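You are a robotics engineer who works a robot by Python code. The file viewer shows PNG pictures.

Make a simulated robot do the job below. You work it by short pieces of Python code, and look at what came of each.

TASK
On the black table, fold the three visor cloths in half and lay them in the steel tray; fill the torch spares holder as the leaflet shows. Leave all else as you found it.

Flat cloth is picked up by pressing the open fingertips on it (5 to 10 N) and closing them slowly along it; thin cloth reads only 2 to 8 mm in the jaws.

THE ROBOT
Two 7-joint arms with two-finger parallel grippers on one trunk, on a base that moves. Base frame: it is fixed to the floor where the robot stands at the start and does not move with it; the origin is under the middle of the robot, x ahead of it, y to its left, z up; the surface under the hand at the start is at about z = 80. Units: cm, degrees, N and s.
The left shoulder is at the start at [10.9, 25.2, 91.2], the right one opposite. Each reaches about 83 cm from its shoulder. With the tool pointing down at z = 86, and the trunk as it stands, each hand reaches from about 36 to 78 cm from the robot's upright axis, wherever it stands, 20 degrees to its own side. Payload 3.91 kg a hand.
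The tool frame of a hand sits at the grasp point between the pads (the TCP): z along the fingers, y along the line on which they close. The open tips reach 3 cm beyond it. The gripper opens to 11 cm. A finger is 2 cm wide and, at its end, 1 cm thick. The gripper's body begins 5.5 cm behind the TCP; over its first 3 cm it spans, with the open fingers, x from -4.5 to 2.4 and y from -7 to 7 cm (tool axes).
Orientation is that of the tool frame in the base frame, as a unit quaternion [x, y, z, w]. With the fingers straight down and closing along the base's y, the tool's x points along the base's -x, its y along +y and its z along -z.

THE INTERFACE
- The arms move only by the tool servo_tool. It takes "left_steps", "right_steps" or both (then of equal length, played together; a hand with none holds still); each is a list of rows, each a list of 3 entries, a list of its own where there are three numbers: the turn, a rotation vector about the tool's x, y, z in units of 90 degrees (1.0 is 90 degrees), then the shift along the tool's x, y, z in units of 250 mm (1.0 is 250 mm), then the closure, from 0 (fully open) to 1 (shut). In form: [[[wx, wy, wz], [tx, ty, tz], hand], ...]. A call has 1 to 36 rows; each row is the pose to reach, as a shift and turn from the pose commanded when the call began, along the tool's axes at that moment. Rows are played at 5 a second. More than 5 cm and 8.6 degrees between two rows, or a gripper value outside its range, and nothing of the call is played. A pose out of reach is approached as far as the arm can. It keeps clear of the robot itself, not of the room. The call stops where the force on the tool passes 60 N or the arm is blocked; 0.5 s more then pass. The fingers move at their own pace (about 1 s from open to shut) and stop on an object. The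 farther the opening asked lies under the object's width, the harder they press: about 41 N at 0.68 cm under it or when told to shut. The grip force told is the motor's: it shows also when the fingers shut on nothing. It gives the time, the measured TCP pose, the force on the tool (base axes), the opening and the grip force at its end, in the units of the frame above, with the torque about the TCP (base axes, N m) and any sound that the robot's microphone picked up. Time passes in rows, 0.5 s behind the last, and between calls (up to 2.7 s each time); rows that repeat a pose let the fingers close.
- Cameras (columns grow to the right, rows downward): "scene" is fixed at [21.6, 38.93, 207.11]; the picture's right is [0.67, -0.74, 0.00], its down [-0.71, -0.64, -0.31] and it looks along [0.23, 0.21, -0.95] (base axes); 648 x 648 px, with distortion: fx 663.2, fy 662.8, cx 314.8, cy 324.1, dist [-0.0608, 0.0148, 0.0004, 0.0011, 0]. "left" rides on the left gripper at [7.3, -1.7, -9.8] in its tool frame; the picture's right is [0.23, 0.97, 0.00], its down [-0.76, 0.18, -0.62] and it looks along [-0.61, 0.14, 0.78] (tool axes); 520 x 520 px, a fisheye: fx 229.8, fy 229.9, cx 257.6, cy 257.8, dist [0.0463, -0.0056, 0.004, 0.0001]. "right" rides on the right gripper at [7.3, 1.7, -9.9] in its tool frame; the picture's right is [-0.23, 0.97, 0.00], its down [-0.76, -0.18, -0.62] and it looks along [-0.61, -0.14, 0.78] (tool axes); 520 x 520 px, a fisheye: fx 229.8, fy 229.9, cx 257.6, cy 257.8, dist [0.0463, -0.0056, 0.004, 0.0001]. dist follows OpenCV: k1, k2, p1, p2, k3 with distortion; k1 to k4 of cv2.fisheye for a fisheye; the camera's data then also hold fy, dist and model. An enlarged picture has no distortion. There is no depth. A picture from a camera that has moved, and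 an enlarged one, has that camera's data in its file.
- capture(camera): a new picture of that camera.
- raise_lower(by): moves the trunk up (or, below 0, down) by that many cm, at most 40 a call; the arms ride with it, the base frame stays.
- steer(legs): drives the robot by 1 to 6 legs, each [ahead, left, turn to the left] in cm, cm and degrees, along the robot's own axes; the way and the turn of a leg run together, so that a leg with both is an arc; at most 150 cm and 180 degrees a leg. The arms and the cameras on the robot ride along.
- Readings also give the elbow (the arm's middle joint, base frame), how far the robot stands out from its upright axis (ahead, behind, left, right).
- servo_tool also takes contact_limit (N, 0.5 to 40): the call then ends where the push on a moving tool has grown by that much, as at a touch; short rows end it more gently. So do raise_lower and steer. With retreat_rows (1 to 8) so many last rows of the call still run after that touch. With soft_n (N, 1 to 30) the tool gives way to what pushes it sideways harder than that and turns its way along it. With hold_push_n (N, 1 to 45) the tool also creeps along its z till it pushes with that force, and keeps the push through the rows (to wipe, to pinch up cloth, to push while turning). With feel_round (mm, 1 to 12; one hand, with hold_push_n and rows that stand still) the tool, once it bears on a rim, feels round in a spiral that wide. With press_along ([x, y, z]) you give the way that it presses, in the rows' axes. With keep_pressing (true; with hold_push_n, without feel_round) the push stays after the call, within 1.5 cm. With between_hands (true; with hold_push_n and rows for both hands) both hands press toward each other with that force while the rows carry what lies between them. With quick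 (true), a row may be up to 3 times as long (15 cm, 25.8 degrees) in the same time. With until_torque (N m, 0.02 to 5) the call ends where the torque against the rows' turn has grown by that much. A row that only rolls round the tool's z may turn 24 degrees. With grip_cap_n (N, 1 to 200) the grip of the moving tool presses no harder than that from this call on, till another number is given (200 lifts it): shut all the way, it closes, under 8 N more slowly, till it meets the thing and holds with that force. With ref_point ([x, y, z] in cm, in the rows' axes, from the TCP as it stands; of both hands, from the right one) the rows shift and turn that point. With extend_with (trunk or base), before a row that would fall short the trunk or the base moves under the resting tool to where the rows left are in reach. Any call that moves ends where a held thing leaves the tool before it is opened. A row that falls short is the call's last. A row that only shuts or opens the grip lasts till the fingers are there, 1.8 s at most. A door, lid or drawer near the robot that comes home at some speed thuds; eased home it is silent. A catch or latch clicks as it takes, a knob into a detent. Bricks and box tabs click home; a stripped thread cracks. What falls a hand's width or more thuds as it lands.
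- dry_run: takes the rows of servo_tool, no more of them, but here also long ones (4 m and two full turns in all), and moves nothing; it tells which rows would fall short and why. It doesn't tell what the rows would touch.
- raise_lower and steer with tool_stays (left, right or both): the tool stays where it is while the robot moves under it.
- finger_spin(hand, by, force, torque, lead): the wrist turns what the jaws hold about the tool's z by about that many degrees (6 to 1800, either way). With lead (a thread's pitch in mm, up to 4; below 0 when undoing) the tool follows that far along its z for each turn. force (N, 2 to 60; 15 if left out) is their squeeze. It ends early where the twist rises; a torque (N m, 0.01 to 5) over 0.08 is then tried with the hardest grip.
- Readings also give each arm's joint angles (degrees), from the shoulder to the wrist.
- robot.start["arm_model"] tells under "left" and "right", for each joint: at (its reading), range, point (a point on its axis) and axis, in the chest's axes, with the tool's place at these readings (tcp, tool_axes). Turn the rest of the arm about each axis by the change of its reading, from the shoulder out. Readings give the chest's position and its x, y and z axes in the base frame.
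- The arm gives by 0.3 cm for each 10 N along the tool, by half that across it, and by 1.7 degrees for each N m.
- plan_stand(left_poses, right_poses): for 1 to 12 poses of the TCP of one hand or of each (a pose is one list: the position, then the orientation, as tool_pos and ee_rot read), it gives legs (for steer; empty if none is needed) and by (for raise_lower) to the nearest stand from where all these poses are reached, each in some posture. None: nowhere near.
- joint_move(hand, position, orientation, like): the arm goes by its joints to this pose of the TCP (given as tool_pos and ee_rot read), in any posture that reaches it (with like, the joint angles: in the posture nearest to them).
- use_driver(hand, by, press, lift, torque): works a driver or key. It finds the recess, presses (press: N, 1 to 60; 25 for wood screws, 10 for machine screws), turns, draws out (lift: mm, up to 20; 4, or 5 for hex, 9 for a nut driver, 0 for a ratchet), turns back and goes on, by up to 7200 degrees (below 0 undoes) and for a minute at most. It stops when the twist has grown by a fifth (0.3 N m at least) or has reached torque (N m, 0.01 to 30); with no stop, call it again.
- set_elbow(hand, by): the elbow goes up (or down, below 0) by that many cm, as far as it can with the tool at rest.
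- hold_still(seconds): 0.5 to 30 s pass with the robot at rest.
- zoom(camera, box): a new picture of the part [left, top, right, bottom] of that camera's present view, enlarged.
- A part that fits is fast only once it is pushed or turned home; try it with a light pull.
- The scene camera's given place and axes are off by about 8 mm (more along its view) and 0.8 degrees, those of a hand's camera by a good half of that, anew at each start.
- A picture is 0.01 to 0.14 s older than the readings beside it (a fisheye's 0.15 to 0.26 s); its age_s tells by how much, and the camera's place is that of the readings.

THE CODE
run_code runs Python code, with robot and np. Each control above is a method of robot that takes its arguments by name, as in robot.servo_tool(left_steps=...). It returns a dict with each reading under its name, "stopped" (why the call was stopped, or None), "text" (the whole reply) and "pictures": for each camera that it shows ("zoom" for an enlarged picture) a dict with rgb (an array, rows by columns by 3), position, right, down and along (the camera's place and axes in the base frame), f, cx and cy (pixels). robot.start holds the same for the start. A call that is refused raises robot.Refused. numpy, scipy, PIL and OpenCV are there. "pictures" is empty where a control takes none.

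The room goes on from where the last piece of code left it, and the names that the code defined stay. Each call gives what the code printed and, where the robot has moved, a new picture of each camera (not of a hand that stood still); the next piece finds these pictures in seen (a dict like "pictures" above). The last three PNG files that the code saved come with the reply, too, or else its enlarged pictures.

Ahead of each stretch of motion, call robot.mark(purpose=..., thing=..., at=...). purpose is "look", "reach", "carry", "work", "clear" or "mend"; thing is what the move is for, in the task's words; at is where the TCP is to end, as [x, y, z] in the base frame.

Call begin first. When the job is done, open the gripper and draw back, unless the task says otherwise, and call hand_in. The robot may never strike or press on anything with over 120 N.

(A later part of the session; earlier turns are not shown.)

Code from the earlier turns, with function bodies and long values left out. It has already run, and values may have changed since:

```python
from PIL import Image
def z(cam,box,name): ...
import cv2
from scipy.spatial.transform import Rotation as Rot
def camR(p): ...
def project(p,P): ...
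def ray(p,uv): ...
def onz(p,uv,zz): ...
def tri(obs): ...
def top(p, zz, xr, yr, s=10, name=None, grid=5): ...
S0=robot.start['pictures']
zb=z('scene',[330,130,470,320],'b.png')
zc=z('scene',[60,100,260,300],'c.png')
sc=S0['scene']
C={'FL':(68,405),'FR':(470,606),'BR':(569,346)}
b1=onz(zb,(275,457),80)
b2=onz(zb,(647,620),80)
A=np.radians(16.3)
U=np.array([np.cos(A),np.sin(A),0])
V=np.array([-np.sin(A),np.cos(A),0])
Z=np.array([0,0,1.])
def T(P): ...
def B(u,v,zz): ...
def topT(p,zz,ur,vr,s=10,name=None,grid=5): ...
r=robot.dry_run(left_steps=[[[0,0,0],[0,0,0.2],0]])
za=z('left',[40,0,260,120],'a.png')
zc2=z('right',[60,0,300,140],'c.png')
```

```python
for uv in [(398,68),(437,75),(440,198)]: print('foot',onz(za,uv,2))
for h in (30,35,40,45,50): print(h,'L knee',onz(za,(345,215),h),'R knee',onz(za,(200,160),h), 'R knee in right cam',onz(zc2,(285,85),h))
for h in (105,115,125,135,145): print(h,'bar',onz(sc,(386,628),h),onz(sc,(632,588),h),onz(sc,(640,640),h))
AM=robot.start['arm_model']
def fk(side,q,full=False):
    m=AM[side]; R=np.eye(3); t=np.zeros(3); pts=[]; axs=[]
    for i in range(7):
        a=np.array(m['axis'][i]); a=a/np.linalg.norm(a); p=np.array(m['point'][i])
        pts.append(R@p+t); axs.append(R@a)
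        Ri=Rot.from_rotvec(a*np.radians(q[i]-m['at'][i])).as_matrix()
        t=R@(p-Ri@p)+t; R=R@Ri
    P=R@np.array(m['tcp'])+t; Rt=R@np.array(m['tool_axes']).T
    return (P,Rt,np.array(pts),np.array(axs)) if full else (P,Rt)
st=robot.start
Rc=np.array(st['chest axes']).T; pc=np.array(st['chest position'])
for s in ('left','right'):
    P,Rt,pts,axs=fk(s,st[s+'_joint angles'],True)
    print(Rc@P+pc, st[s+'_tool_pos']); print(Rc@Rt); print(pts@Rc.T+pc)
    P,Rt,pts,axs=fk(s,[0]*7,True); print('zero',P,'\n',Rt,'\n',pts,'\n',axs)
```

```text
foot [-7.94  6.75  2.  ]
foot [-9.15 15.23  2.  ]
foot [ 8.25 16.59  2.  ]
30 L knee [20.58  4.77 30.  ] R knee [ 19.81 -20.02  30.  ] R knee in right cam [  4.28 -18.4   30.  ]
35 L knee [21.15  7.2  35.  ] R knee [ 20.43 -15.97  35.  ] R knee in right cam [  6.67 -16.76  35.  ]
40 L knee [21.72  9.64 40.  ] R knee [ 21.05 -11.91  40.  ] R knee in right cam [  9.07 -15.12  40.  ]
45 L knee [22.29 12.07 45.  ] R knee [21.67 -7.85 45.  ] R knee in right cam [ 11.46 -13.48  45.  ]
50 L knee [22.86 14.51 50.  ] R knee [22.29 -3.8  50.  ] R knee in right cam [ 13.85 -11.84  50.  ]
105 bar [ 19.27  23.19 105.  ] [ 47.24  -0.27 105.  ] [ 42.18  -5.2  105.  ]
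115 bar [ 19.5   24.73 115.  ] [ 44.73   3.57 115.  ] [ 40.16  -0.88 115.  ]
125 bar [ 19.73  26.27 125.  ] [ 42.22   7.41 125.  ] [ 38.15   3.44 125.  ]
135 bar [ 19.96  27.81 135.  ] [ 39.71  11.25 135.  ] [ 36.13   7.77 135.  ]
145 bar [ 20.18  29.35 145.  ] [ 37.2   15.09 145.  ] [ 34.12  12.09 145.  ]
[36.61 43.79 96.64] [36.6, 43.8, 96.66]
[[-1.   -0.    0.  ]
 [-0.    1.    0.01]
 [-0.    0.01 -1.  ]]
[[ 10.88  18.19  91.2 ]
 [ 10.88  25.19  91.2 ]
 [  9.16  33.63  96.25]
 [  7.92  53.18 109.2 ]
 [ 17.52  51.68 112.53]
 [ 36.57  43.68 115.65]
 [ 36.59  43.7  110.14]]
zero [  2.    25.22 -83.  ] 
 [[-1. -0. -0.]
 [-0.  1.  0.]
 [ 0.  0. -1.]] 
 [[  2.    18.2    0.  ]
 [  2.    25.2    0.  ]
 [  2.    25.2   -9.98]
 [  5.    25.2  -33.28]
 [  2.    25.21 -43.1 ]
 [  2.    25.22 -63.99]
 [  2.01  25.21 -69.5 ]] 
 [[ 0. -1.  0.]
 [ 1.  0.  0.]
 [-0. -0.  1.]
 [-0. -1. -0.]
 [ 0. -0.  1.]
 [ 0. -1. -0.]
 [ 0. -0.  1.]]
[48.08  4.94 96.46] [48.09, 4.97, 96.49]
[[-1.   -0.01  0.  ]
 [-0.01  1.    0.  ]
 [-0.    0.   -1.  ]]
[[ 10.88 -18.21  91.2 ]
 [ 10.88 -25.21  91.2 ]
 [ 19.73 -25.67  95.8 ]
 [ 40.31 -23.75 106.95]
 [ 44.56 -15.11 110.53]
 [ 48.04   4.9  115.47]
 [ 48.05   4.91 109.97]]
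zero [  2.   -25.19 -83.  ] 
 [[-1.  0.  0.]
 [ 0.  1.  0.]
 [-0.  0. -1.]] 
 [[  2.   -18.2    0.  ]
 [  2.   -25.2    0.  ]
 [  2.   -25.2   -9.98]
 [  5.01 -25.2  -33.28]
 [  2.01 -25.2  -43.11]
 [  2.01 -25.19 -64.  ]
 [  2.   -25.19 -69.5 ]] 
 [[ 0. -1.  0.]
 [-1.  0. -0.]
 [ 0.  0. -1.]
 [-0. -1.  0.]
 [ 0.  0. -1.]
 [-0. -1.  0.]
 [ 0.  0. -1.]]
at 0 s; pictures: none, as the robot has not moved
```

```python
from scipy.optimize import least_squares
LIM=np.array(AM['left']['range'])
_ax={s:np.array(AM[s]['axis'])/np.linalg.norm(AM[s]['axis'],axis=1)[:,None] for s in AM}
_pt={s:np.array(AM[s]['point']) for s in AM}
def rod(a,t):
    K=np.array([[0,-a[2],a[1]],[a[2],0,-a[0]],[-a[1],a[0],0]]); return np.eye(3)+np.sin(t)*K+(1-np.cos(t))*K@K
def fk(side,q,full=False):
    m=AM[side]; R=np.eye(3); t=np.zeros(3); pts=[]; axs=[]
    for i in range(7):
        a=_ax[side][i]; p=_pt[side][i]
        pts.append(R@p+t); axs.append(R@a)
        Ri=rod(a,np.radians(q[i]-m['at'][i]))
        t=R@(p-Ri@p)+t; R=R@Ri
    P=R@np.array(m['tcp'])+t; Rt=R@np.array(m['tool_axes']).T
    return (P,Rt,np.array(pts),np.array(axs)) if full else (P,Rt)
RT=np.array([U,V,Z])  # base -> table
def Rz(d): return rod([0,0,1],np.radians(d))
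def Ry(d): return rod([0,1,0],np.radians(d))
def Rx(d): return rod([1,0,0],np.radians(d))
def chestT(u,v,hd,cx=9.8,cz=92.5,bow=40.5):
    return np.array([u,v,cz])+Rz(hd)@[cx,0,0], Rz(hd)@Ry(bow)
# analytic-ish IK by swivel: everything in table axes
def ik_sw(side,ch,P,R,nsw=36):
    pc,Rc=ch; sg=1 if side=='left' else -1
    Pc=Rc.T@(np.array(P)-pc); Rr=Rc.T@R
    S=np.array([2,25.2*sg,0]); W=Pc-19*Rr[:,2]; d=np.linalg.norm(W-S)
    l1=np.hypot(33.28,3); l2=np.hypot(30.72,3)
    if d>=l1+l2 or d<15: return []
    g=np.pi-np.arccos((l1*l1+l2*l2-d*d)/(2*l1*l2)); q4=g+np.arctan2(3,33.28)+np.arctan2(3,30.72)
    if np.degrees(q4)>144: return []
    e0=np.array([3,0,-33.28]); w0=e0+rod([0,-1,0],q4)@np.array([-3,0,-30.72])
    def fr(w,e):
        a=w/np.linalg.norm(w); b=e-a*(e@a); b/=np.linalg.norm(b); return np.c_[a,b,np.cross(a,b)]
    F0=fr(w0,e0); n=(W-S)/d; up=Rc.T@Z; b0=up-n*(up@n); b0/=np.linalg.norm(b0); out=[]
    for sw in np.arange(nsw)*360/nsw-180:
        b=rod(n,np.radians(-sw*sg))@b0   # sw>0: outward
        R3=np.c_[n,b,np.cross(n,b)]@F0.T
        a,bb,c=Rot.from_matrix(R3).as_euler('YXZ',degrees=True)
        for (a1,b1,c1) in ((a,bb,c),(a+180,180-bb,c+180)):
            w=lambda x:(x+180)%360-180
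            q1,q2,q3=w(-a1),w(b1*sg),w(c1*sg)
            Rw=(R3@rod([0,-1,0],q4)).T@Rr@np.diag([-1,1,-1])
            x,y,zz=Rot.from_matrix(Rw).as_euler('ZYZ',degrees=True)
            for (x1,y1,z1) in ((x,y,zz),(x+180,-y,zz+180)):
                q=np.array([q1,q2,q3,np.degrees(q4),w(x1*sg),-y1,w(z1*sg)])
                mg=min((q-LIM[:,0]).min(),(LIM[:,1]-q).min())
                if mg>0: out.append((sw,q,mg,pc+Rc@(S+R3@e0)))
    return out
def Rtool(tilt=0,lat=0):
    # closing along u, camera to the right; tilt: fingers point ahead; lat: fingers point to the left
    R0=np.array([[0,-1,0],[-1,0,0],[0,0,-1.]]).T
    return Ry(-tilt)@Rx(lat)@R0
ch=chestT(10,33,15)
for side,P,R in [('left',[47.5,78.5,83],Rtool()),('right',[47.5,60.5,83],Rtool()),('left',[80,77,94],Rtool(55)),('right',[80,59,94],Rtool(55))]:
    print(side,P)
    for sw,q,mg,E in ik_sw(side,ch,P,R,18):
        Pf,Rf=fk(side,q); print('  ',sw,q.round(),round(mg),E,np.abs(ch[0]+ch[1]@Pf-P).max().round(2),np.abs(ch[1]@Rf-R).max().round(3))
```

```text
left [47.5, 78.5, 83]
   40.0 [ 22. 143.  10. 115. 134. -59. 102.] 4 [ 20.16  82.07 115.87] 0.01 0.0
   40.0 [ 22. 143.  10. 115. -46.  59. -78.] 4 [ 20.16  82.07 115.87] 0.02 0.0
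   60.0 [ 15. 128.  27. 115. 120. -73. 113.] 19 [ 19.05  87.92 109.38] 0.01 0.0
   60.0 [ 15. 128.  27. 115. -60.  73. -67.] 19 [ 19.05  87.92 109.38] 0.01 0.0
   80.0 [ -6. 115.  57. 115. 109. -89. 121.] 26 [ 19.59  91.66 101.41] 0.01 0.0
   80.0 [ -6. 115.  57. 115. -71.  89. -59.] 26 [ 19.59  91.66 101.41] 0.01 0.0
   100.0 [ 134.   67.  -74.  115.  100. -106.  125.] 9 [21.71 92.83 92.94] 0.01 0.0
   100.0 [134.  67. -74. 115. -80. 106. -55.] 9 [21.71 92.83 92.94] 0.01 0.0
   100.0 [ -46.  113.  106.  115.  100. -106.  125.] 9 [21.71 92.83 92.94] 0.01 0.0
   100.0 [-46. 113. 106. 115. -80. 106. -55.] 9 [21.71 92.83 92.94] 0.01 0.0
right [47.5, 60.5, 83]
   60.0 [ 159.  -15. -100.   77.  121.  -81.   12.] 8 [ 51.37  30.07 105.46] 0.02 0.0
   60.0 [ 159.  -15. -100.   77.  -59.   81. -168.] 4 [ 51.37  30.07 105.46] 0.01 0.0
   80.0 [146. -15. -87.  77. 105. -93.  17.] 8 [53.72 30.34 99.87] 0.01 0.0
   80.0 [ 146.  -15.  -87.   77.  -75.   93. -163.] 8 [53.72 30.34 99.87] 0.01 0.0
   100.0 [ 134.  -17.  -74.   77.   90. -105.   19.] 6 [54.18 31.46 93.93] 0.01 0.0
   100.0 [ 134.  -17.  -74.   77.  -90.  105. -161.] 6 [54.18 31.46 93.93] 0.01 0.0
left [80, 77, 94]
   -180.0 [109.   3.   1.  75.  15. -90.  79.] 25 [44.86 70.45 81.95] 0.0 0.0
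   -160.0 [111.  -8.  18.  75.  -1. -92.  67.] 15 [46.47 64.85 82.94] 0.0 0.0
   -140.0 [116. -19.  35.  75. -16. -90.  54.] 4 [47.38 59.76 85.8 ] 0.01 0.0
   -140.0 [ 116.  -19.   35.   75.  164.   90. -126.] 0 [47.38 59.76 85.8 ] 0.01 0.0
   60.0 [ 166.   33. -128.   75.   99.  -32.  119.] 4 [ 34.1   82.4  106.67] 0.01 0.0
   60.0 [ 166.   33. -128.   75.  -81.   32.  -61.] 4 [ 34.1   82.4  106.67] 0.01 0.0
   60.0 [-14. 147.  52.  75.  99. -32. 119.] 0 [ 34.1   82.4  106.67] 0.02 0.0
   60.0 [-14. 147.  52.  75. -81.  32. -61.] 0 [ 34.1   82.4  106.67] 0.02 0.0
   80.0 [ 153.   38. -104.   75.   83.  -44.  119.] 17 [ 34.78  84.76 101.29] 0.01 0.0
   80.0 [ 153.   38. -104.   75.  -97.   44.  -61.] 17 [ 34.78  84.76 101.29] 0.01 0.0
   80.0 [-27. 142.  76.  75.  83. -44. 119.] 5 [ 34.78  84.76 101.29] 0.02 0.0
   80.0 [-27. 142.  76.  75. -97.  44. -61.] 5 [ 34.78  84.76 101.29] 0.02 0.0
   100.0 [138.  39. -78.  75.  70. -57. 115.] 32 [36.19 85.24 95.57] 0.01 0.0
   100.0 [ 138.   39.  -78.   75. -110.   57.  -65.] 32 [36.19 85.24 95.57] 0.01 0.0
   100.0 [-42. 141. 102.  75.  70. -57. 115.] 6 [36.19 85.24 95.57] 0.02 0.0
   100.0 [ -42.  141.  102.   75. -110.   57.  -65.] 6 [36.19 85.24 95.57] 0.02 0.0
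   120.0 [125.  34. -54.  75.  57. -68. 109.] 45 [38.16 83.76 90.19] 0.0 0.0
   120.0 [ 125.   34.  -54.   75. -123.   68.  -71.] 41 [38.16 83.76 90.19] 0.01 0.0
   120.0 [-55. 146. 126.  75.  57. -68. 109.] 1 [38.16 83.76 90.19] 0.02 0.0
   120.0 [ -55.  146.  126.   75. -123.   68.  -71.] 1 [38.16 83.76 90.19] 0.02 0.0
   140.0 [116.  25. -33.  75.  44. -78. 101.] 37 [40.44 80.52 85.8 ] 0.0 0.0
   140.0 [ 116.   25.  -33.   75. -136.   78.  -79.] 28 [40.44 80.52 85.8 ] 0.01 0.0
   160.0 [111.  15. -15.  75.  30. -85.  91.] 30 [42.77 75.9  82.94] 0.0 0.0
   160.0 [ 111.   15.  -15.   75. -150.   85.  -89.] 14 [42.77 75.9  82.94] 0.01 0.0
right [80, 59, 94]
   40.0 [ 161.  -19. -124.   44.   87.  -68.  -10.] 4 [ 50.39  31.52 105.11] 0.01 0.0
   40.0 [ 161.  -19. -124.   44.  -93.   68.  170.] 2 [ 50.39  31.52 105.11] 0.0 0.0
   60.0 [ 154.  -16. -107.   44.   69.  -76.  -12.] 7 [ 52.31  30.69 102.76] 0.01 0.0
   60.0 [ 154.  -16. -107.   44. -111.   76.  168.] 4 [ 52.31  30.69 102.76] 0.01 0.0
   80.0 [147. -15. -90.  44.  51. -82. -16.] 8 [53.57 30.55 99.88] 0.01 0.0
   80.0 [ 147.  -15.  -90.   44. -129.   82.  164.] 8 [53.57 30.55 99.88] 0.01 0.0
   100.0 [139. -16. -74.  44.  33. -87. -21.] 7 [54.   31.1  96.81] 0.01 0.0
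   100.0 [ 139.  -16.  -74.   44. -147.   87.  159.] 7 [54.   31.1  96.81] 0.01 0.0
   120.0 [133. -19. -57.  44.  15. -91. -28.] 4 [53.55 32.28 93.93] 0.0 0.0
at 0 s; pictures: none, as the robot has not moved
```

```python
WALL=84.3
def best(side,ch,P,R,swr=(50,125)):
    o=[(sw,q,mg,E) for sw,q,mg,E in ik_sw(side,ch,P,R,24) if swr[0]<=sw<=swr[1] and E[2]>90]
    return o
def reach(side,ch,P,R):
    sg=1 if side=='left' else -1
    return np.linalg.norm(np.array(P)-19*R[:,2]-(ch[0]+ch[1]@[2,25.2*sg,0]))
res=[]
for lat in (0,15,25):
  out=[]
  for u in (4,8,12):
    for v in (14,18,22,26,30):
      for hd in (10,15,20,25,30,35):
        ch=chestT(u,v,hd); ok=True; mgs=[]; ev=[]; rr=[]
        for (uu,zz,tl) in ((79.5,95,55),(69,84,25)):
            for side,vv in (('left',76.5),('right',59)):
                R=Rtool(tl,lat); P=[uu,vv,zz]; rr.append(reach(side,ch,P,R))
                if rr[-1]>63: ok=False;break
                o=best(side,ch,P,R)
                if not o: ok=False;break
                mgs.append(max(x[2] for x in o))
                if side=='left': ev.append(max(x[3][1] for x in o))
            if not ok: break
        if ok: out.append((u,v,hd,round(min(mgs)),round(max(ev),1),round(max(rr),1)))
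  print('lat',lat)
  for o in out:
      if o[4]<78 and o[3]>=5: print('  ',o)
```

```text
lat 0
   (12, 22, 30, 11, np.float64(74.7), np.float64(62.8))
lat 15
   (8, 26, 25, 22, np.float64(76.8), np.float64(61.3))
   (8, 30, 30, 25, np.float64(77.7), np.float64(62.6))
   (12, 18, 30, 14, np.float64(70.6), np.float64(62.8))
   (12, 22, 25, 14, np.float64(76.3), np.float64(60.9))
   (12, 22, 30, 24, np.float64(74.5), np.float64(61.2))
   (12, 26, 35, 25, np.float64(75.7), np.float64(62.2))
lat 25
   (4, 26, 20, 13, np.float64(74.5), np.float64(63.0))
   (4, 30, 20, 24, np.float64(77.5), np.float64(61.9))
   (8, 22, 25, 19, np.float64(72.7), np.float64(62.3))
   (8, 26, 20, 18, np.float64(77.8), np.float64(60.4))
   (8, 26, 25, 28, np.float64(76.0), np.float64(61.2))
   (8, 30, 30, 21, np.float64(76.6), np.float64(62.7))
   (12, 18, 25, 11, np.float64(72.2), np.float64(62.0))
   (12, 18, 30, 22, np.float64(70.3), np.float64(62.2))
   (12, 22, 20, 11, np.float64(77.1), np.float64(61.1))
   (12, 22, 25, 21, np.float64(75.7), np.float64(58.8))
   (12, 22, 30, 29, np.float64(73.9), np.float64(60.9))
   (12, 26, 30, 30, np.float64(77.2), np.float64(59.7))
   (12, 26, 35, 23, np.float64(74.9), np.float64(62.1))
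   (12, 30, 35, 22, np.float64(77.9), np.float64(61.2))
at 0 s; pictures: none, as the robot has not moved
```

```python
def show(tag,ch,side,P,R,sws=(60,75,90,105,120)):
    print(tag,side,P,'reach',round(reach(side,ch,P,R),1))
    for sw,q,mg,E in ik_sw(side,ch,P,R,24):
        if sw in sws and q[1]<95 and q[5]*(1 if side=='right' else -1)>0: print('    ',sw,q.round(),round(mg),E.round())
ch0=(T(st['chest position']),RT@np.array(st['chest axes']).T)
lat=15
show('teal',ch0,'left',[47.5,24,83],Rtool(0,lat)); show('teal',ch0,'right',[47.5,6.5,83],Rtool(0,lat))
chT=chestT(10,23,28)
show('tray',chT,'left',[79.5,76.5,95],Rtool(55,lat)); show('tray',chT,'right',[79.5,59,95],Rtool(55,lat))
show('trayend',chT,'left',[69,76.5,84],Rtool(25,lat)); show('trayend',chT,'right',[69,59,84],Rtool(25,lat))
show('pink',chT,'left',[47.5,51,83],Rtool(0,lat)); show('pink',chT,'right',[47.5,33.5,83],Rtool(0,lat))
chY=chestT(-3,22,28)
show('yel',chY,'left',[47.5,78,83],Rtool(0,lat)); show('yel',chY,'right',[47.5,60.5,83],Rtool(0,lat))
```

```text
teal left [47.5, 24, 83] reach 31.7
     90.0 [ 162.   73. -104.  132.  104. -111.  164.] 4 [37. 48. 97.]
teal right [47.5, 6.5, 83] reach 53.7
     60.0 [ 158.  -12. -102.   78.  -54.   66.  156.] 11 [ 34. -26. 105.]
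     75.0 [149. -11. -92.  78. -67.  75. 161.] 11 [ 35. -27. 101.]
     90.0 [139. -12. -82.  78. -79.  84. 164.] 8 [ 36. -27.  97.]
     105.0 [130. -14. -72.  78. -90.  94. 165.] 7 [ 37. -26.  92.]
     120.0 [ 122.  -17.  -62.   78. -102.  103.  164.] 6 [ 36. -24.  88.]
tray left [79.5, 76.5, 95] reach 61.8
     60.0 [ 154.   11. -119.   43.  100.  -39.  107.] 16 [ 34.  68. 103.]
     75.0 [ 149.   13. -103.   43.   86.  -44.  108.] 21 [ 34.  69. 101.]
     90.0 [143.  13. -88.  43.  73. -50. 106.] 27 [34. 70. 99.]
     105.0 [138.  12. -73.  43.  61. -55. 103.] 32 [35. 70. 96.]
     120.0 [133.  10. -58.  43.  49. -60. 100.] 33 [36. 69. 94.]
tray right [79.5, 59, 95] reach 59.8
     75.0 [ 149.   -1.  -97.   54. -123.   72.  171.] 1 [ 58.  24. 102.]
     90.0 [ 143.   -1.  -84.   54. -135.   78.  167.] 5 [59. 25. 99.]
     105.0 [ 137.   -3.  -70.   54. -147.   82.  161.] 11 [59. 25. 96.]
     120.0 [ 131.   -6.  -57.   54. -160.   86.  155.] 4 [58. 27. 93.]
trayend left [69, 76.5, 84] reach 57.9
     60.0 [ 155.   20. -121.   62.  100.  -61.  106.] 15 [ 30.  72. 103.]
     75.0 [ 147.   23. -105.   62.   87.  -69.  107.] 23 [ 30.  74. 100.]
     90.0 [139.  24. -89.  62.  75. -77. 106.] 31 [31. 75. 96.]
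     105.0 [131.  22. -73.  62.  63. -84. 103.] 31 [32. 74. 93.]
     120.0 [124.  19. -57.  62.  50. -91.  98.] 24 [33. 73. 89.]
trayend right [69, 59, 84] reach 57.1
     120.0 [ 124.   -4.  -60.   65. -135.   98.  170.] 2 [59. 26. 89.]
pink left [47.5, 51, 83] reach 40.9
     60.0 [ 165.   17. -108.  112.  111.  -86.  149.] 5 [ 29.  70. 109.]
     75.0 [152.  20. -95. 112. 103. -98. 152.] 17 [ 31.  72. 103.]
     90.0 [ 140.   19.  -81.  112.   96. -111.  155.] 4 [33. 73. 97.]
pink right [47.5, 33.5, 83] reach 29.3
     75.0 [ 159.   38.  -96.  137.  -75.   70. -144.] 7 [ 62.   2. 104.]
     90.0 [ 142.   37.  -78.  137.  -80.   84. -141.] 7 [65.  3. 97.]
     105.0 [ 126.   33.  -63.  137.  -84.   98. -139.] 7 [65.  6. 90.]
     120.0 [ 113.   25.  -50.  137.  -88.  113. -138.] 2 [64.  9. 84.]
yel left [47.5, 78, 83] reach 58.3
     60.0 [ 155.   21. -122.   61.  106.  -85.   95.] 15 [ 17.  72. 103.]
     75.0 [ 148.   24. -106.   61.   93.  -92.   96.] 22 [ 17.  74. 100.]
     90.0 [ 140.   25.  -89.   61.   80. -100.   95.] 15 [17. 74. 97.]
     105.0 [ 132.   24.  -73.   61.   67. -108.   93.] 7 [18. 74. 93.]
     120.0 [ 125.   21.  -57.   61.   53. -115.   89.] 0 [19. 73. 90.]
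yel right [47.5, 60.5, 83] reach 59.0
at 0 s; pictures: none, as the robot has not moved
```

```python
from scipy.spatial.transform import Slerp
ST=dict(robot.start)
def upd(r):
    for k,v in r.items():
        if k not in('pictures','text','stopped'): ST[k]=v
    return r
def pose(side):  # in table axes
    return T(ST[side+'_tool_pos']), RT@Rot.from_quat(ST[side+'_ee_rot']).as_matrix()
def chest(): return T(ST['chest position']),RT@np.array(ST['chest axes']).T
def row(P0,R0,P,R,c):
    return [list(map(float,Rot.from_matrix(R0.T@R).as_rotvec()/(np.pi/2))),list(map(float,R0.T@(np.array(P)-P0)/25)),float(np.clip(c,0,1))]
def Rh(side,tilt=0,lat=0,yaw=0):
    R=Rz(yaw)@Rtool(tilt,lat)
    return R if side=='left' else R@Rz(180)
def interp(P0,R0,P1,R1,n):
    s=Slerp([0,1],Rot.from_matrix([R0,R1])); return [(P0+(np.array(P1)-P0)*t,s(t).as_matrix()) for t in np.arange(1,n+1)/n]
for latL,latR,sp in ((15,25,20),(15,20,20),(15,15,20),(20,20,20),(15,25,18),(15,25,14),(15,15,22)):
    kw={}
    for side,lt,vv in (('left',latL,6+sp),('right',latR,6)):
        P0,R0=pose(side); kw[side+'_steps']=[row(P0,R0,P,R,0.4) for P,R in interp(P0,R0,[52,vv,90],Rh(side,0,lt),14)]
    print(latL,latR,sp,robot.dry_run(**kw)['text'])
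```

```text
15 25 20 every row is in reach
15 20 20 right hand would fall short: row 13, 14 (row 13: the arm would meet the robot's body; short by 1.0 cm and 5.0 degrees; the last pose is in reach with the trunk moved by 15.0 cm; with extend_with the robot looks for a place from which the rows are in reach)
15 15 20 right hand would fall short: row 11, 12, 13, 14 (row 11: the arm would meet the robot's body; short by 0.8 cm and 4.0 degrees; no clear posture reaches the last pose from here; it does with the base 7.1 cm ahead and 7.1 to the left; it does with the tool turned by [14.0, 4.0, 0.0] degrees about the base axes; with extend_with the robot looks for a place from which the rows are in reach)
20 20 20 right hand would fall short: row 13, 14 (row 13: the arm would meet the robot's body; short by 1.0 cm and 5.0 degrees; the last pose is in reach with the trunk moved by 15.0 cm; with extend_with the robot looks for a place from which the rows are in reach)
15 25 18 every row is in reach
15 25 14 every row is in reach
15 15 22 right hand would fall short: row 11, 12, 13, 14 (row 11: the arm would meet the robot's body; short by 0.8 cm and 4.0 degrees; no clear posture reaches the last pose from here; it does with the base 7.1 cm ahead and 7.1 to the left; it does with the tool turned by [14.0, 4.0, 0.0] degrees about the base axes; with extend_with the robot looks for a place from which the rows are in reach)
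at 0 s; pictures: scene
```

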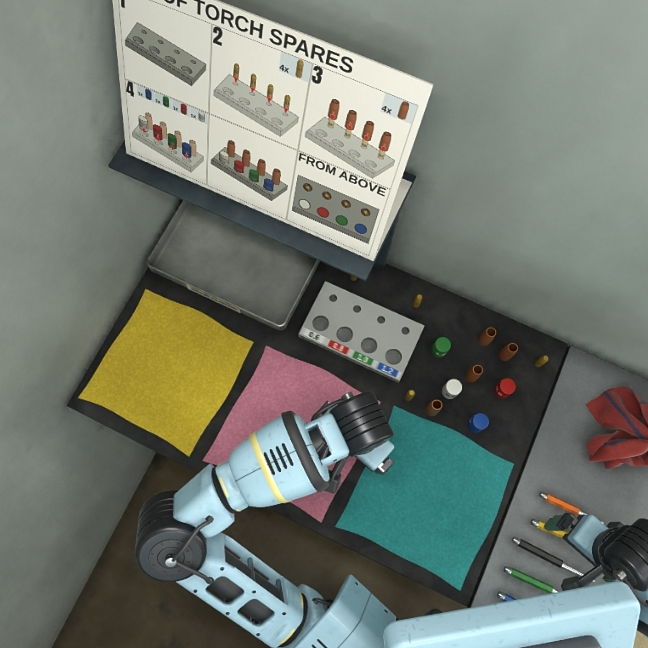

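```python
def stand():
    x,y,h=ST['robot x, y, heading']; p=T([x,y,0]); return p[0],p[1],h-np.degrees(A)
def as_from(sd,P,R):
    ch=chestT(*sd); c0=chest()
    return c0[0]+c0[1]@ch[1].T@(np.array(P)-ch[0]), c0[1]@ch[1].T@R
def dry(side,sd,poses,n=8):
    P0,R0=pose(side); Pa,Ra=P0,R0; rows=[]
    for P,R in poses:
        P,R=as_from(sd,P,R) if sd is not None else (np.array(P,float),R)
        rows+=[row(P0,R0,p,r,0.5) for p,r in interp(Pa,Ra,P,R,n)]; Pa,Ra=P,R
    return robot.dry_run(**{side+'_steps':rows})['text']
print(stand())
for sd in [(10,23,28),(8,24,28),(6,26,26),(8,28,28)]:
  for lt in (15,25):
    print(sd,lt,dry('right',sd,[([58,36,95],Rh('right',20,lt)),([79.5,58,94],Rh('right',50,lt)),([69.5,58,84],Rh('right',30,lt))])[:230])
for sd in [(-2,23,28),(0,22,32),(0,24,35)]:
  for lt in (15,25):
    print('yel',sd,lt,dry('right',sd,[([47.5,59.5,90],Rh('right',0,lt)),([47.5,59.5,83],Rh('right',0,lt))])[:230])
print(dry('left',(-1,-8,28),[([47.5,25.5,88],Rh('left',0,15))],n=16))
print(dry('left',(10,23,28),[([58,56,95],Rh('left',20,15)),([79.5,78,94],Rh('left',50,15)),([69.5,78,84],Rh('left',30,15))]))
```

```text
(np.float64(-0.4969162882255667), np.float64(-0.1672549027566173), np.float64(-16.2))
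(10, 23, 28) 15 every row is in reach
(10, 23, 28) 25 every row is in reach
(8, 24, 28) 15 every row is in reach
(8, 24, 28) 25 every row is in reach
(6, 26, 26) 15 every row is in reach
(6, 26, 26) 25 every row is in reach
(8, 28, 28) 15 every row is in reach
(8, 28, 28) 25 every row is in reach
yel (-2, 23, 28) 15 every row is in reach
yel (-2, 23, 28) 25 every row is in reach
yel (0, 22, 32) 15 every row is in reach
yel (0, 22, 32) 25 every row is in reach
yel (0, 24, 35) 15 every row is in reach
yel (0, 24, 35) 25 every row is in reach
left hand would fall short: row 12, 13, 14, 15, 16 (row 12: the arm would meet the other arm; short by 1.8 cm and 3.0 degrees; the last pose is in reach with the trunk moved by 10.0 cm; with extend_with the robot looks for a place from which the rows are in reach)
left hand would fall short: row 7, 8, 9, 10, 11, 12, 13, 14, 15, 16, 17, 18, 19, 20, 21, 22, 23, 24 (row 7: joint 2 at its end (1 is at the shoulder); short by 2.9 cm and 5.0 degrees; another posture of the arm reaches the last pose; with extend_with the robot looks for a place from which the rows are in reach)
at 0 s; pictures: scene
```

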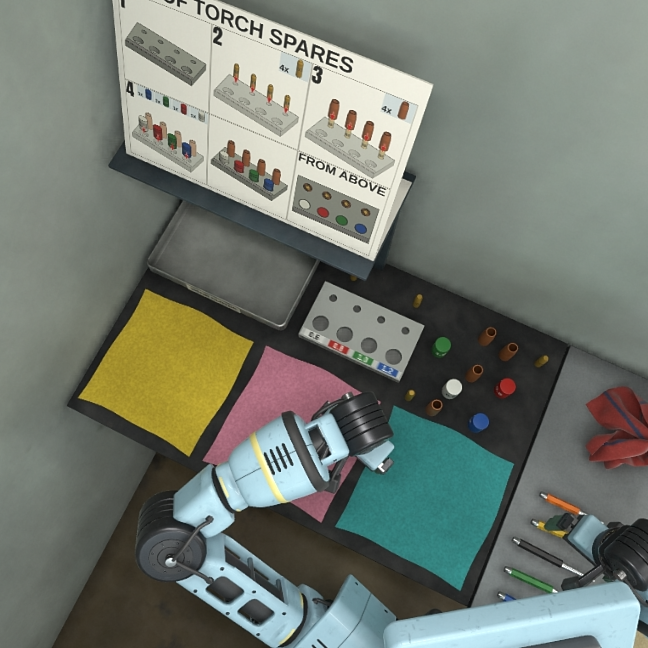

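```python
def brief(r=None):
    if r is not None and r.get('stopped'): print('STOPPED:',r['stopped'])
    for s in ('left','right'):
        P,R=pose(s); print(s,'P',P,'z',R[:,2],'y',R[:,1],'w',ST[s+'_grip_width'],'gf',ST[s+'_gripper_force'],'F',T(ST[s+'_wrist_force']),'E',T(ST[s+'_elbow']).round(1),'q',ST[s+'_joint angles'])
    print('stand',np.round(stand(),1),'chest',chest()[0],'t',ST['time_s'],'out',ST.get('stands out'))
def leg(s0,s1):
    th=s1[2]-s0[2]; d=np.array([s1[0]-s0[0],s1[1]-s0[1],0]); k=np.sinc(np.radians(th/2)/np.pi)
    l=Rz(-(s0[2]+th/2))@d/k
    return [float(l[0]),float(l[1]),float(th)]
def mark(purpose,thing,P): robot.mark(purpose=purpose,thing=thing,at=[round(float(x),1) for x in B(*P)])
def path(side,wps,c0=None,step=3.5,astep=7.0,n=None,ease=True):
    # wps: list of (P,R,closure); a smooth, evenly paced path from the present pose
    P0,R0=pose(side); c0=1-ST[side+'_grip_width']/11 if c0 is None else c0
    Ps=[P0]+[np.array(w[0],float) for w in wps]; Rs=[R0]+[w[1] for w in wps]; cs=[c0]+[w[2] for w in wps]
    L=[0]
    for i in range(1,len(Ps)):
        L.append(L[-1]+max(np.linalg.norm(Ps[i]-Ps[i-1])/step,np.degrees(Rot.from_matrix(Rs[i-1].T@Rs[i]).magnitude())/astep,0.05))
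    if n is None: n=int(np.ceil(L[-1]*(1.12 if ease else 1)))
    t=np.arange(1,n+1)/n
    if ease: t=t-0.12*np.sin(2*np.pi*t)/(2*np.pi)
    t=np.clip(t*L[-1],0,L[-1]); s=Slerp(L,Rot.from_matrix(Rs))
    return [row(P0,R0,[np.interp(x,L,[p[k] for p in Ps]) for k in range(3)],s(x).as_matrix(),np.interp(x,L,cs)) for x in t]
LATL,LATR=15,22
mark('reach','teal visor cloth',[47.5,5.5,88])
l=leg(stand(),(-1,-8,28)); print(l)
r=upd(robot.steer(legs=[l])); brief(r)
rows=path('right',[([47.6,5.5,88],Rh('right',0,LATR),0.45)])
print(len(rows),robot.dry_run(right_steps=rows)['text'])
```

```text
[-1.3385106985185053, -7.934837013580395, 44.2]
left P [11.57 47.93 96.63] z [-0.    0.01 -1.  ] y [-0.47  0.88  0.01] w 10.99 gf 0.1 F [ 0.01 -0.32 -0.1 ] E [-18.2  42.9 109.2] q [59.3, 122.3, 4.8, 113.9, 128.4, -98.6, 23.0]
right P [39.76 18.84 96.46] z [ 0.  0. -1.] y [-0.47  0.88  0.  ] w 10.99 gf 0.1 F [-0.1   0.03 -0.1 ] E [ 46.2 -10.2 107. ] q [158.0, 2.6, -82.2, 77.7, -64.5, 103.5, -100.3]
stand [-0.7 -7.7 27.6] chest [ 7.76 -3.53 92.51] t 2.6 out [53.0, 32.0, 61.0, 31.0]
20 every row is in reach
at 3 s; pictures: scene, right, left
```

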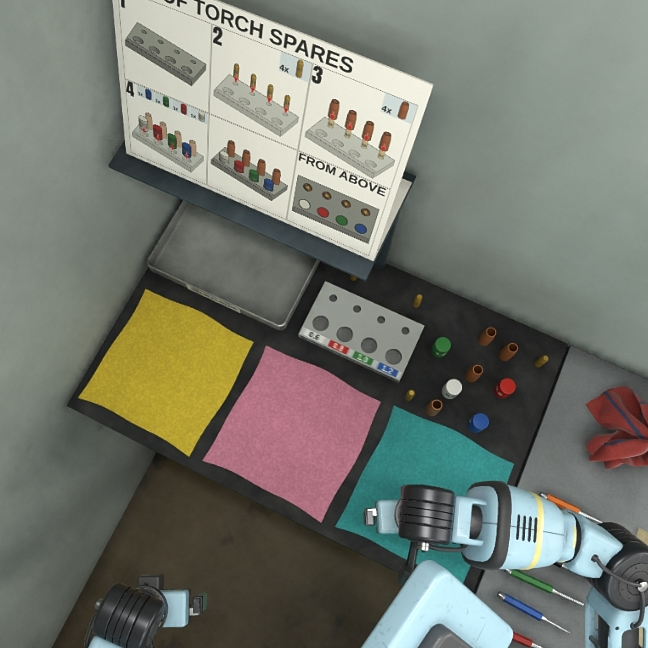

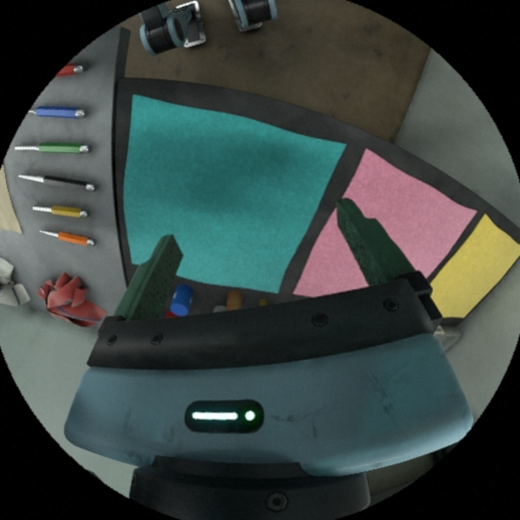

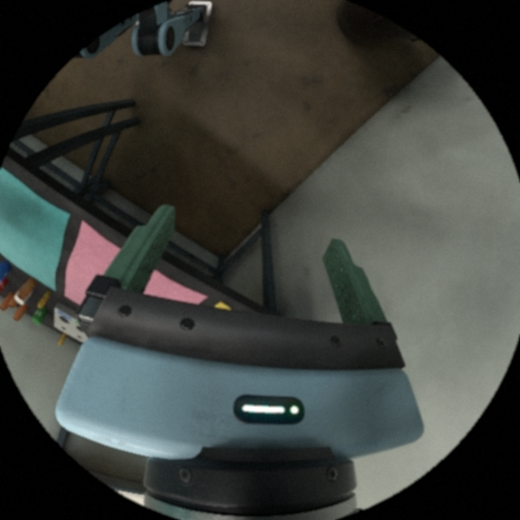

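```python
S1=dict(seen)
L1=S1['left']
for uv in [(340,20),(350,36),(375,43),(410,42)]: print('floor thing',T(onz(L1,uv,0)))
for uv in [(266,211),(134,104),(139,121),(440,58)]: print('leg foot / wall',T(onz(L1,uv,0)))
za=z('left',[30,400,190,520],'a.png')
zb2=z('left',[300,0,480,120],'b.png')
_=topT(S1['right'],80,(28,70),(-4,70),14,'c.png',5)
for h in (110,120,130,140): print(h,[ (Rz(-27.6)@(T(onz(S1['scene'],uv,h))-[-0.7,-7.7,0])).round(1) for uv in [(362,645),(428,561),(513,635)]])
```

```text
floor thing [-45.17  43.63   0.  ]
floor thing [-43.32  51.41   0.  ]
floor thing [-50.46  60.61   0.  ]
floor thing [-66.01  70.3    0.  ]
leg foot / wall [43.66 82.43  0.  ]
leg foot / wall [39.33 -0.73  0.  ]
leg foot / wall [44.79  5.7   0.  ]
leg foot / wall [-76.2   85.46   0.  ]
110 [array([ 32.7,  13.7, 110. ]), array([ 43.2,   4. , 110. ]), array([ 33.2,  -6.9, 110. ])]
120 [array([ 34.2,  14.3, 120. ]), array([ 43.6,   5.6, 120. ]), array([ 34.6,  -4.1, 120. ])]
130 [array([ 35.6,  14.9, 130. ]), array([ 44. ,   7.2, 130. ]), array([ 36. ,  -1.4, 130. ])]
140 [array([ 37.1,  15.5, 140. ]), array([ 44.3,   8.8, 140. ]), array([ 37.4,   1.3, 140. ])]
at 3 s; pictures: a.png, b.png, c.png
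```

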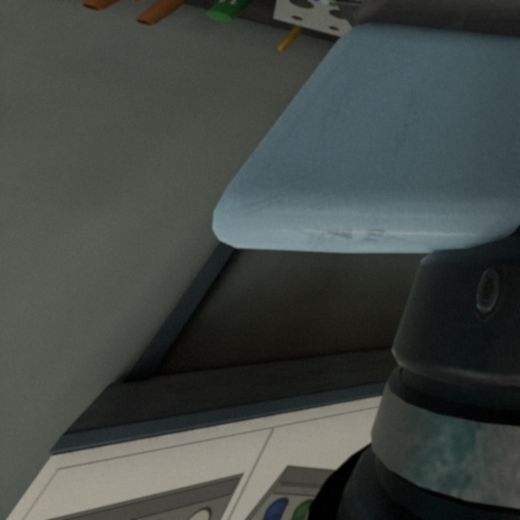

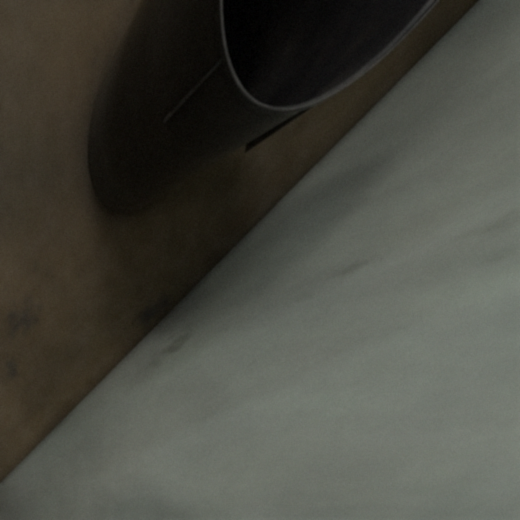

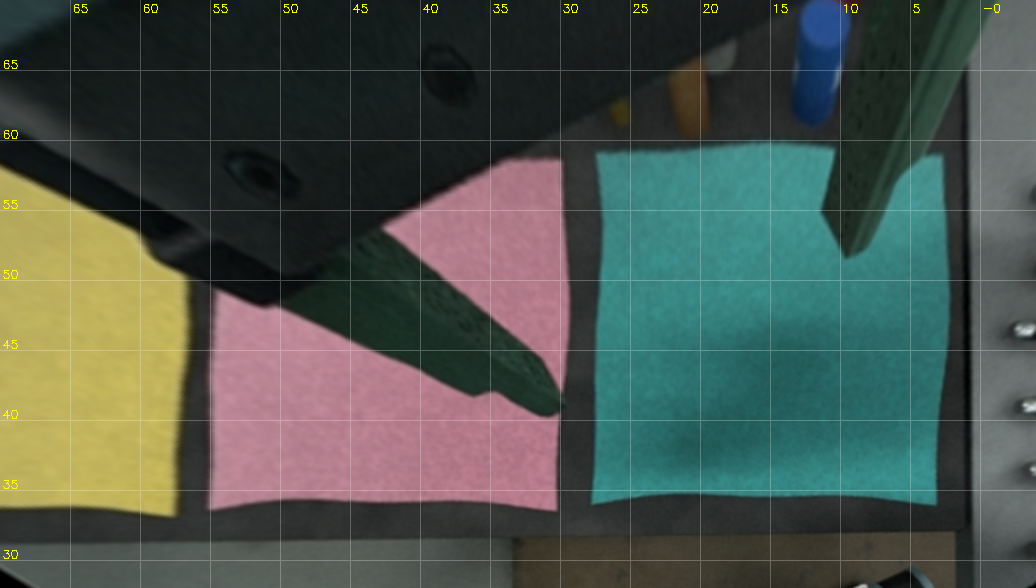

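```python
X,e=tri([(za,(52,455)),(zb,(206,511))]); print('shelf front right top',T(X),e)
d=ray(za,(64,435)); o=za['position']; print('front bottom edge',T(o+d*((T(X)[0]-o@U)/(d@U))))
d=ray(za,(112,382)); print('back bottom corner',T(o+d*((86.8-o@U)/(d@U))))
mark('reach','teal visor cloth',[47.2,5.5,88])
rows=path('right',[([47.0,5.3,88],Rh('right',0,LATR),0.45)])
r=upd(robot.servo_tool(right_steps=rows)); brief(r)
for sw,q,mg,E in ik_sw('left',chest(),[47.4,25.2,88],Rh('left',0,LATL),24):
    if q[1]<95 and q[5]<0: print(sw,q.round(),round(mg),E.round())
```

```text
shelf front right top [ 68.21  40.81 115.19] [0.23, 0.23]
front bottom edge [ 68.21  40.9  114.47]
back bottom corner [ 86.8   41.06 114.21]
left P [11.54 47.91 96.65] z [-0.    0.01 -1.  ] y [-0.47  0.88  0.01] w 10.99 gf 0.0 F [ 0.16 -0.15  0.  ] E [-18.2  42.9 109.2] q [59.3, 122.3, 4.8, 113.9, 128.4, -98.7, 23.0]
right P [47.02  5.27 87.99] z [ 0.    0.37 -0.93] y [ 1. -0. -0.] w 5.92 gf 0.1 F [-0.12 -0.07  0.  ] E [ 52.  -31.9 100.9] q [151.9, 43.0, -88.1, 118.5, -74.0, 75.6, 15.4]
stand [-0.7 -7.7 27.7] chest [ 7.77 -3.55 92.5 ] t 7.1 out [54.0, 32.0, 61.0, 52.0]
60.0 [ 163.   11. -110.   82.  111.  -92.  126.] 7 [ 21.  36. 108.]
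75.0 [ 154.   13.  -96.   82.  101. -102.  129.] 13 [ 22.  38. 104.]
90.0 [ 144.   13.  -82.   82.   90. -112.  130.] 3 [24. 39. 99.]
at 7 s; pictures: scene, right
```

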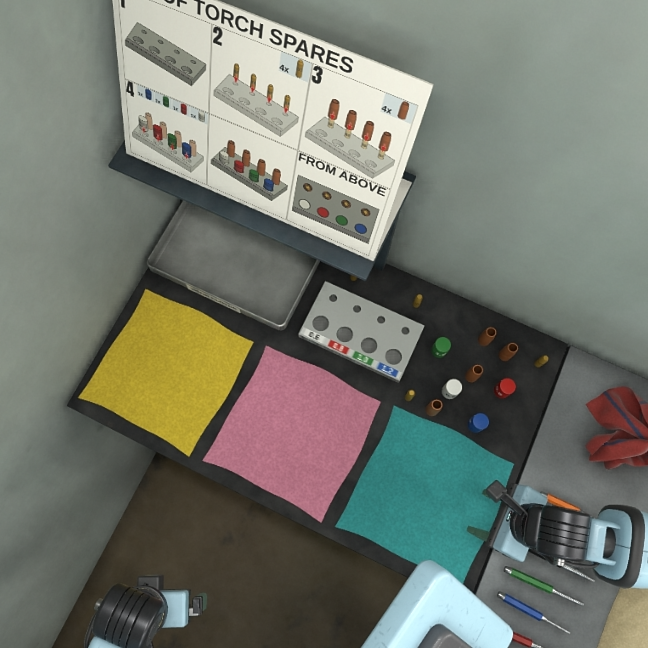

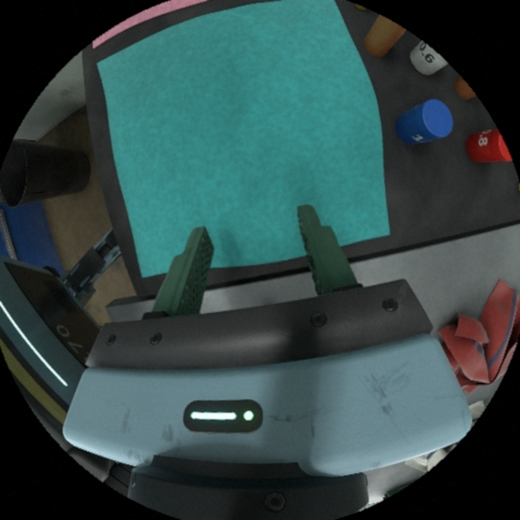

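```python
S2=dict(seen)
def quat(R): return [float(x) for x in Rot.from_matrix(RT.T@R).as_quat()]
P=[47.4,25.2,88]
mark('reach','teal visor cloth',P)
r=upd(robot.joint_move(hand='left',position=[float(x) for x in B(*P)],orientation=quat(Rh('left',0,LATL)),like=[156,13,-99,82,103,-100,128])); brief(r)
```

```text
left P [47.43 25.2  88.04] z [ 0.    0.26 -0.97] y [-1.  0. -0.] w 10.99 gf 0.0 F [-0.46 -0.49 -0.3 ] E [ 22.3  38.  103.7] q [153.2, 13.5, -95.7, 82.0, 100.2, -102.3, 128.7]
right P [46.97  5.26 88.01] z [-0.    0.37 -0.93] y [ 1. -0. -0.] w 5.92 gf 0.1 F [-0.23  0.28 -0.3 ] E [ 52.  -31.9 101. ] q [151.8, 42.9, -88.1, 118.5, -74.0, 75.5, 15.3]
stand [-0.7 -7.7 27.7] chest [ 7.73 -3.56 92.57] t 11.9 out [64.0, 32.0, 37.0, 52.0]
at 12 s; pictures: scene, left
```

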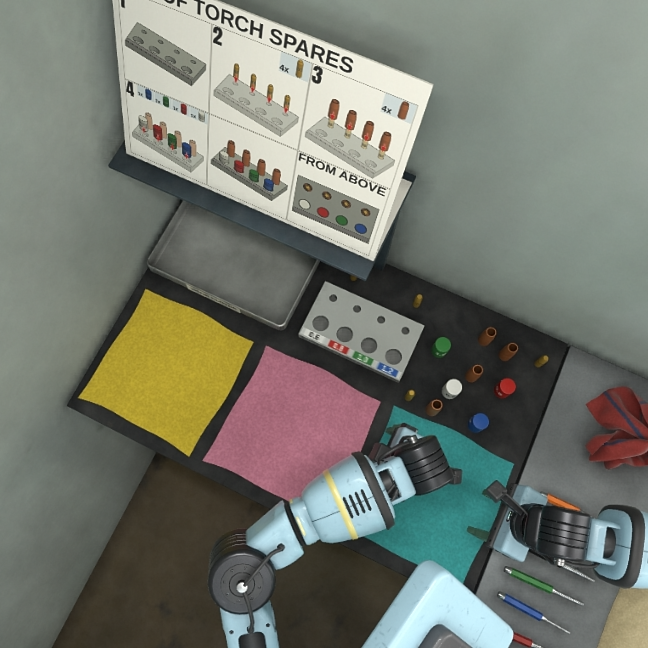

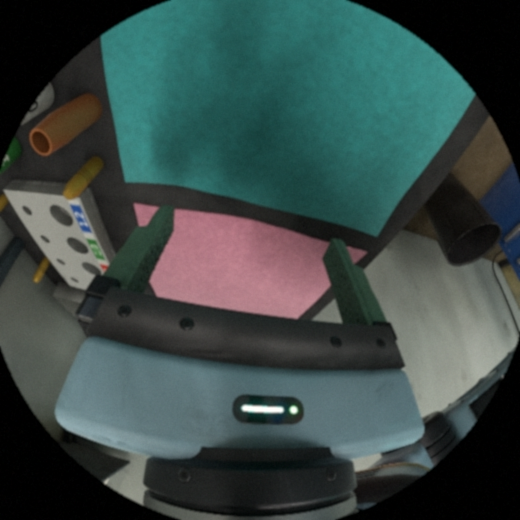

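```python
S3=dict(seen)
def toolpts(side,pts):
    P=np.array(ST[side+'_tool_pos']); R=Rot.from_quat(ST[side+'_ee_rot']).as_matrix(); return P+np.array(pts,float)@R.T
def draw(p,pts,name,col=(255,0,0),r=2,im=None):
    im=np.ascontiguousarray(p['rgb']).copy() if im is None else im
    for u,v in project(p,pts): cv2.circle(im,(int(round(u*16)),int(round(v*16))),r*16,col,-1,cv2.LINE_AA,4)
    if name: Image.fromarray(im).save(name)
    return im
ims=[];ZF={}
for side,boxes in (('left',[[115,185,205,275],[300,220,390,310]]),('right',[[160,205,250,295],[270,190,360,280]])):
    w=ST[side+'_grip_width']/2; rowi=[]
    for k,b in enumerate(boxes):
        p=robot.zoom(camera=side,box=b)['pictures']['zoom']; ZF[side,k]=p
        pts=toolpts(side,[[x,s*y,3] for x in(-1,1) for s in(-1,1) for y in (w,w+1)])
        rowi.append(draw(p,pts,None))
    ims.append(np.hstack(rowi))
Image.fromarray(np.vstack(ims)).save('a.png')
R3=robot.capture(camera='right')['pictures']['right']
a=topT(S3['left'],80.1,(30,66),(-2,34),20,'b.png',2); b=topT(R3,80.1,(30,66),(-2,34),20,'c.png',2)
```

```text
at 12 s; pictures: a.png, b.png, c.png
```

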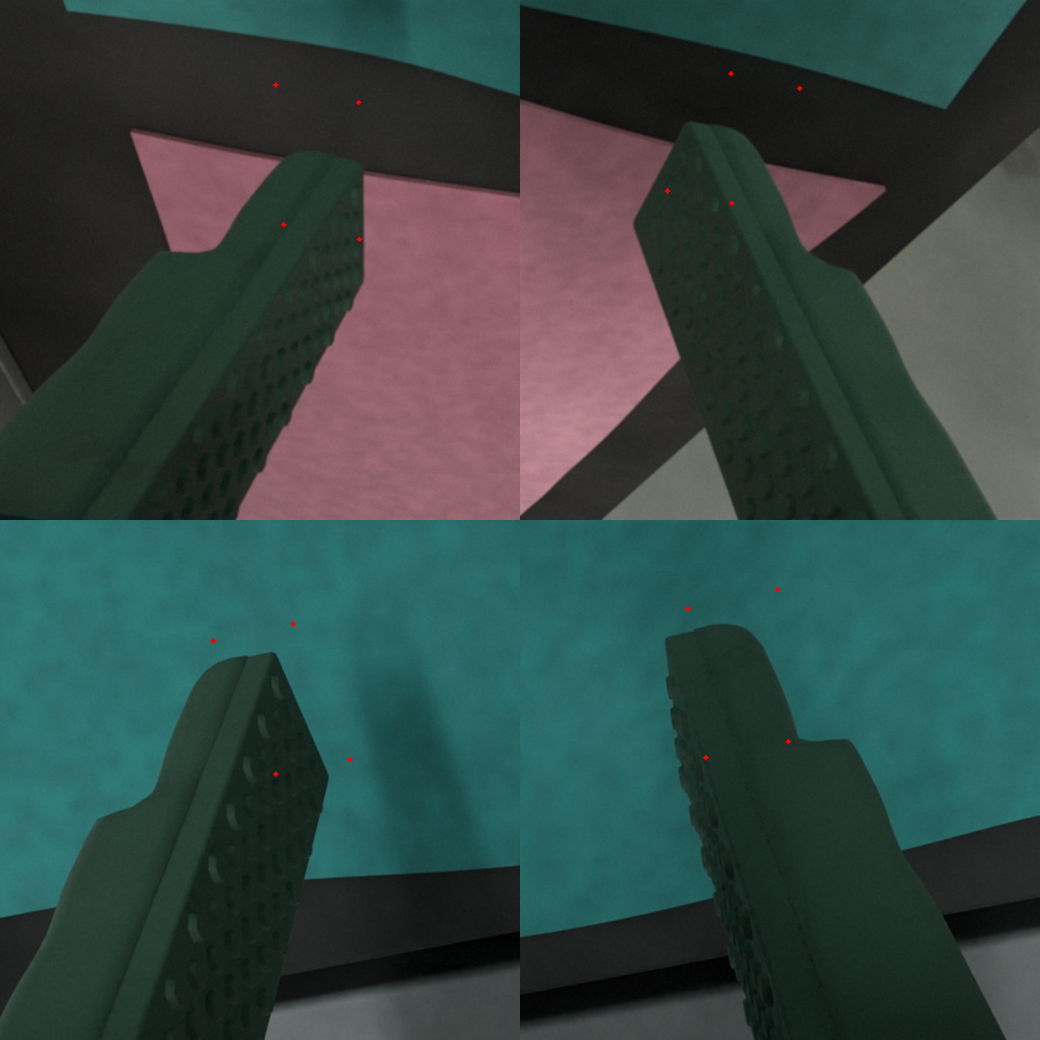

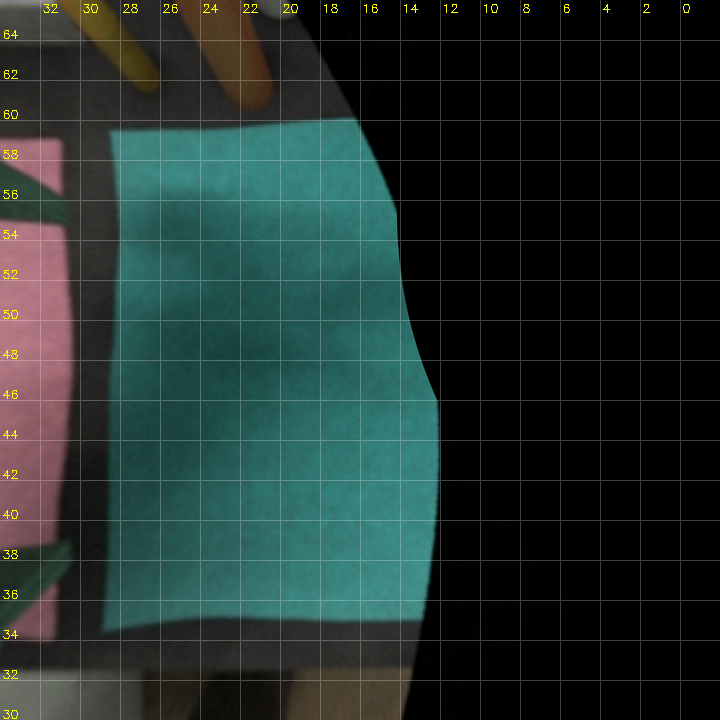

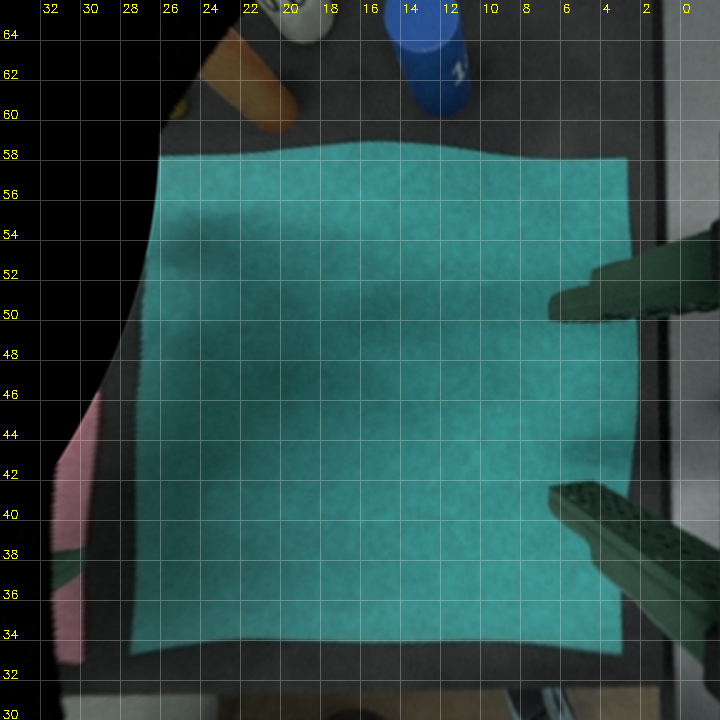

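```python
def both(wl,wr,step=3.5,astep=7.0,**kw):
    n=max(len(path('left',wl,step=step,astep=astep)),len(path('right',wr,step=step,astep=astep)))
    return dict(left_steps=path('left',wl,step=step,astep=astep,n=n,**kw),right_steps=path('right',wr,step=step,astep=astep,n=n,**kw))
def still(cs): return [[[0,0,0],[0,0,0],float(c)] for c in cs]
C0=0.48
mark('reach','teal visor cloth',[47.25,25.0,83.3])
k=both([([47.25,25.0,83.9],Rh('left',0,LATL),C0)],[([46.25,5.0,83.9],Rh('right',0,LATR),C0)],step=1.0)
r=upd(robot.servo_tool(**k)); brief(r)
mark('work','teal visor cloth',[47.25,25.0,83.2])
cs=[C0]*6+list(np.linspace(C0,1,12)[1:])+[1,1]
r=upd(robot.servo_tool(left_steps=still(cs),right_steps=still(cs),hold_push_n=7)); brief(r); print(r['text'][:400])
```

```text
left P [47.2  25.01 83.85] z [ 0.    0.26 -0.97] y [-1.  0. -0.] w 5.71 gf 0.1 F [-0.14 -0.48  0.1 ] E [ 22.6  38.8 101.6] q [149.5, 14.5, -97.0, 86.0, 97.2, -99.2, 131.8]
right P [46.26  5.08 83.97] z [-0.    0.37 -0.93] y [ 1. -0. -0.] w 5.63 gf 0.1 F [-0.16  0.15 -0.1 ] E [ 52.5 -32.1  99.1] q [147.9, 43.9, -90.3, 122.9, -79.6, 72.1, 18.1]
stand [-0.7 -7.7 27.7] chest [ 7.71 -3.56 92.57] t 13.4 out [63.0, 32.0, 38.0, 53.0]
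left P [47.16 25.18 83.41] z [ 0.    0.26 -0.97] y [-1. -0. -0.] w 0.23 gf 40.9 F [0.5 1.  7.3] E [ 22.7  39.  101.2] q [148.7, 14.7, -96.8, 86.0, 96.5, -99.3, 131.8]
right P [46.24  5.41 83.34] z [ 0.01  0.38 -0.93] y [1.   0.   0.01] w 0.26 gf 4.6 F [ 0.27 -0.5   8.2 ] E [ 52.7 -31.9  98.6] q [146.8, 43.4, -90.2, 122.9, -81.2, 71.7, 18.2]
stand [-0.7 -7.7 27.7] chest [ 7.66 -3.59 92.58] t 22.9 out [63.0, 32.0, 38.0, 52.0]
time_s: 22.9
left_tool_pos: [38.2, 37.41, 83.41]
left_ee_rot: [0.794, -0.594, -0.104, -0.079]
left_wrist_force: [0.2, 1.1, 7.3]
left_mean force: [0.05, -0.08, 6.87]
left_torque: [0.04, -0.03, -0.02]
left_grip_width: 0.23
left_gripper_force: 40.9
left_joint angles: [148.7, 14.7, -96.8, 86.0, 96.5, -99.3, 131.8]
left_elbow: [10.81, 43.8, 101.19]
right_tool_pos: [42.86, 18.17, 83.34]
right_ee_rot: [0
at 23 s; pictures: scene, right, left
```

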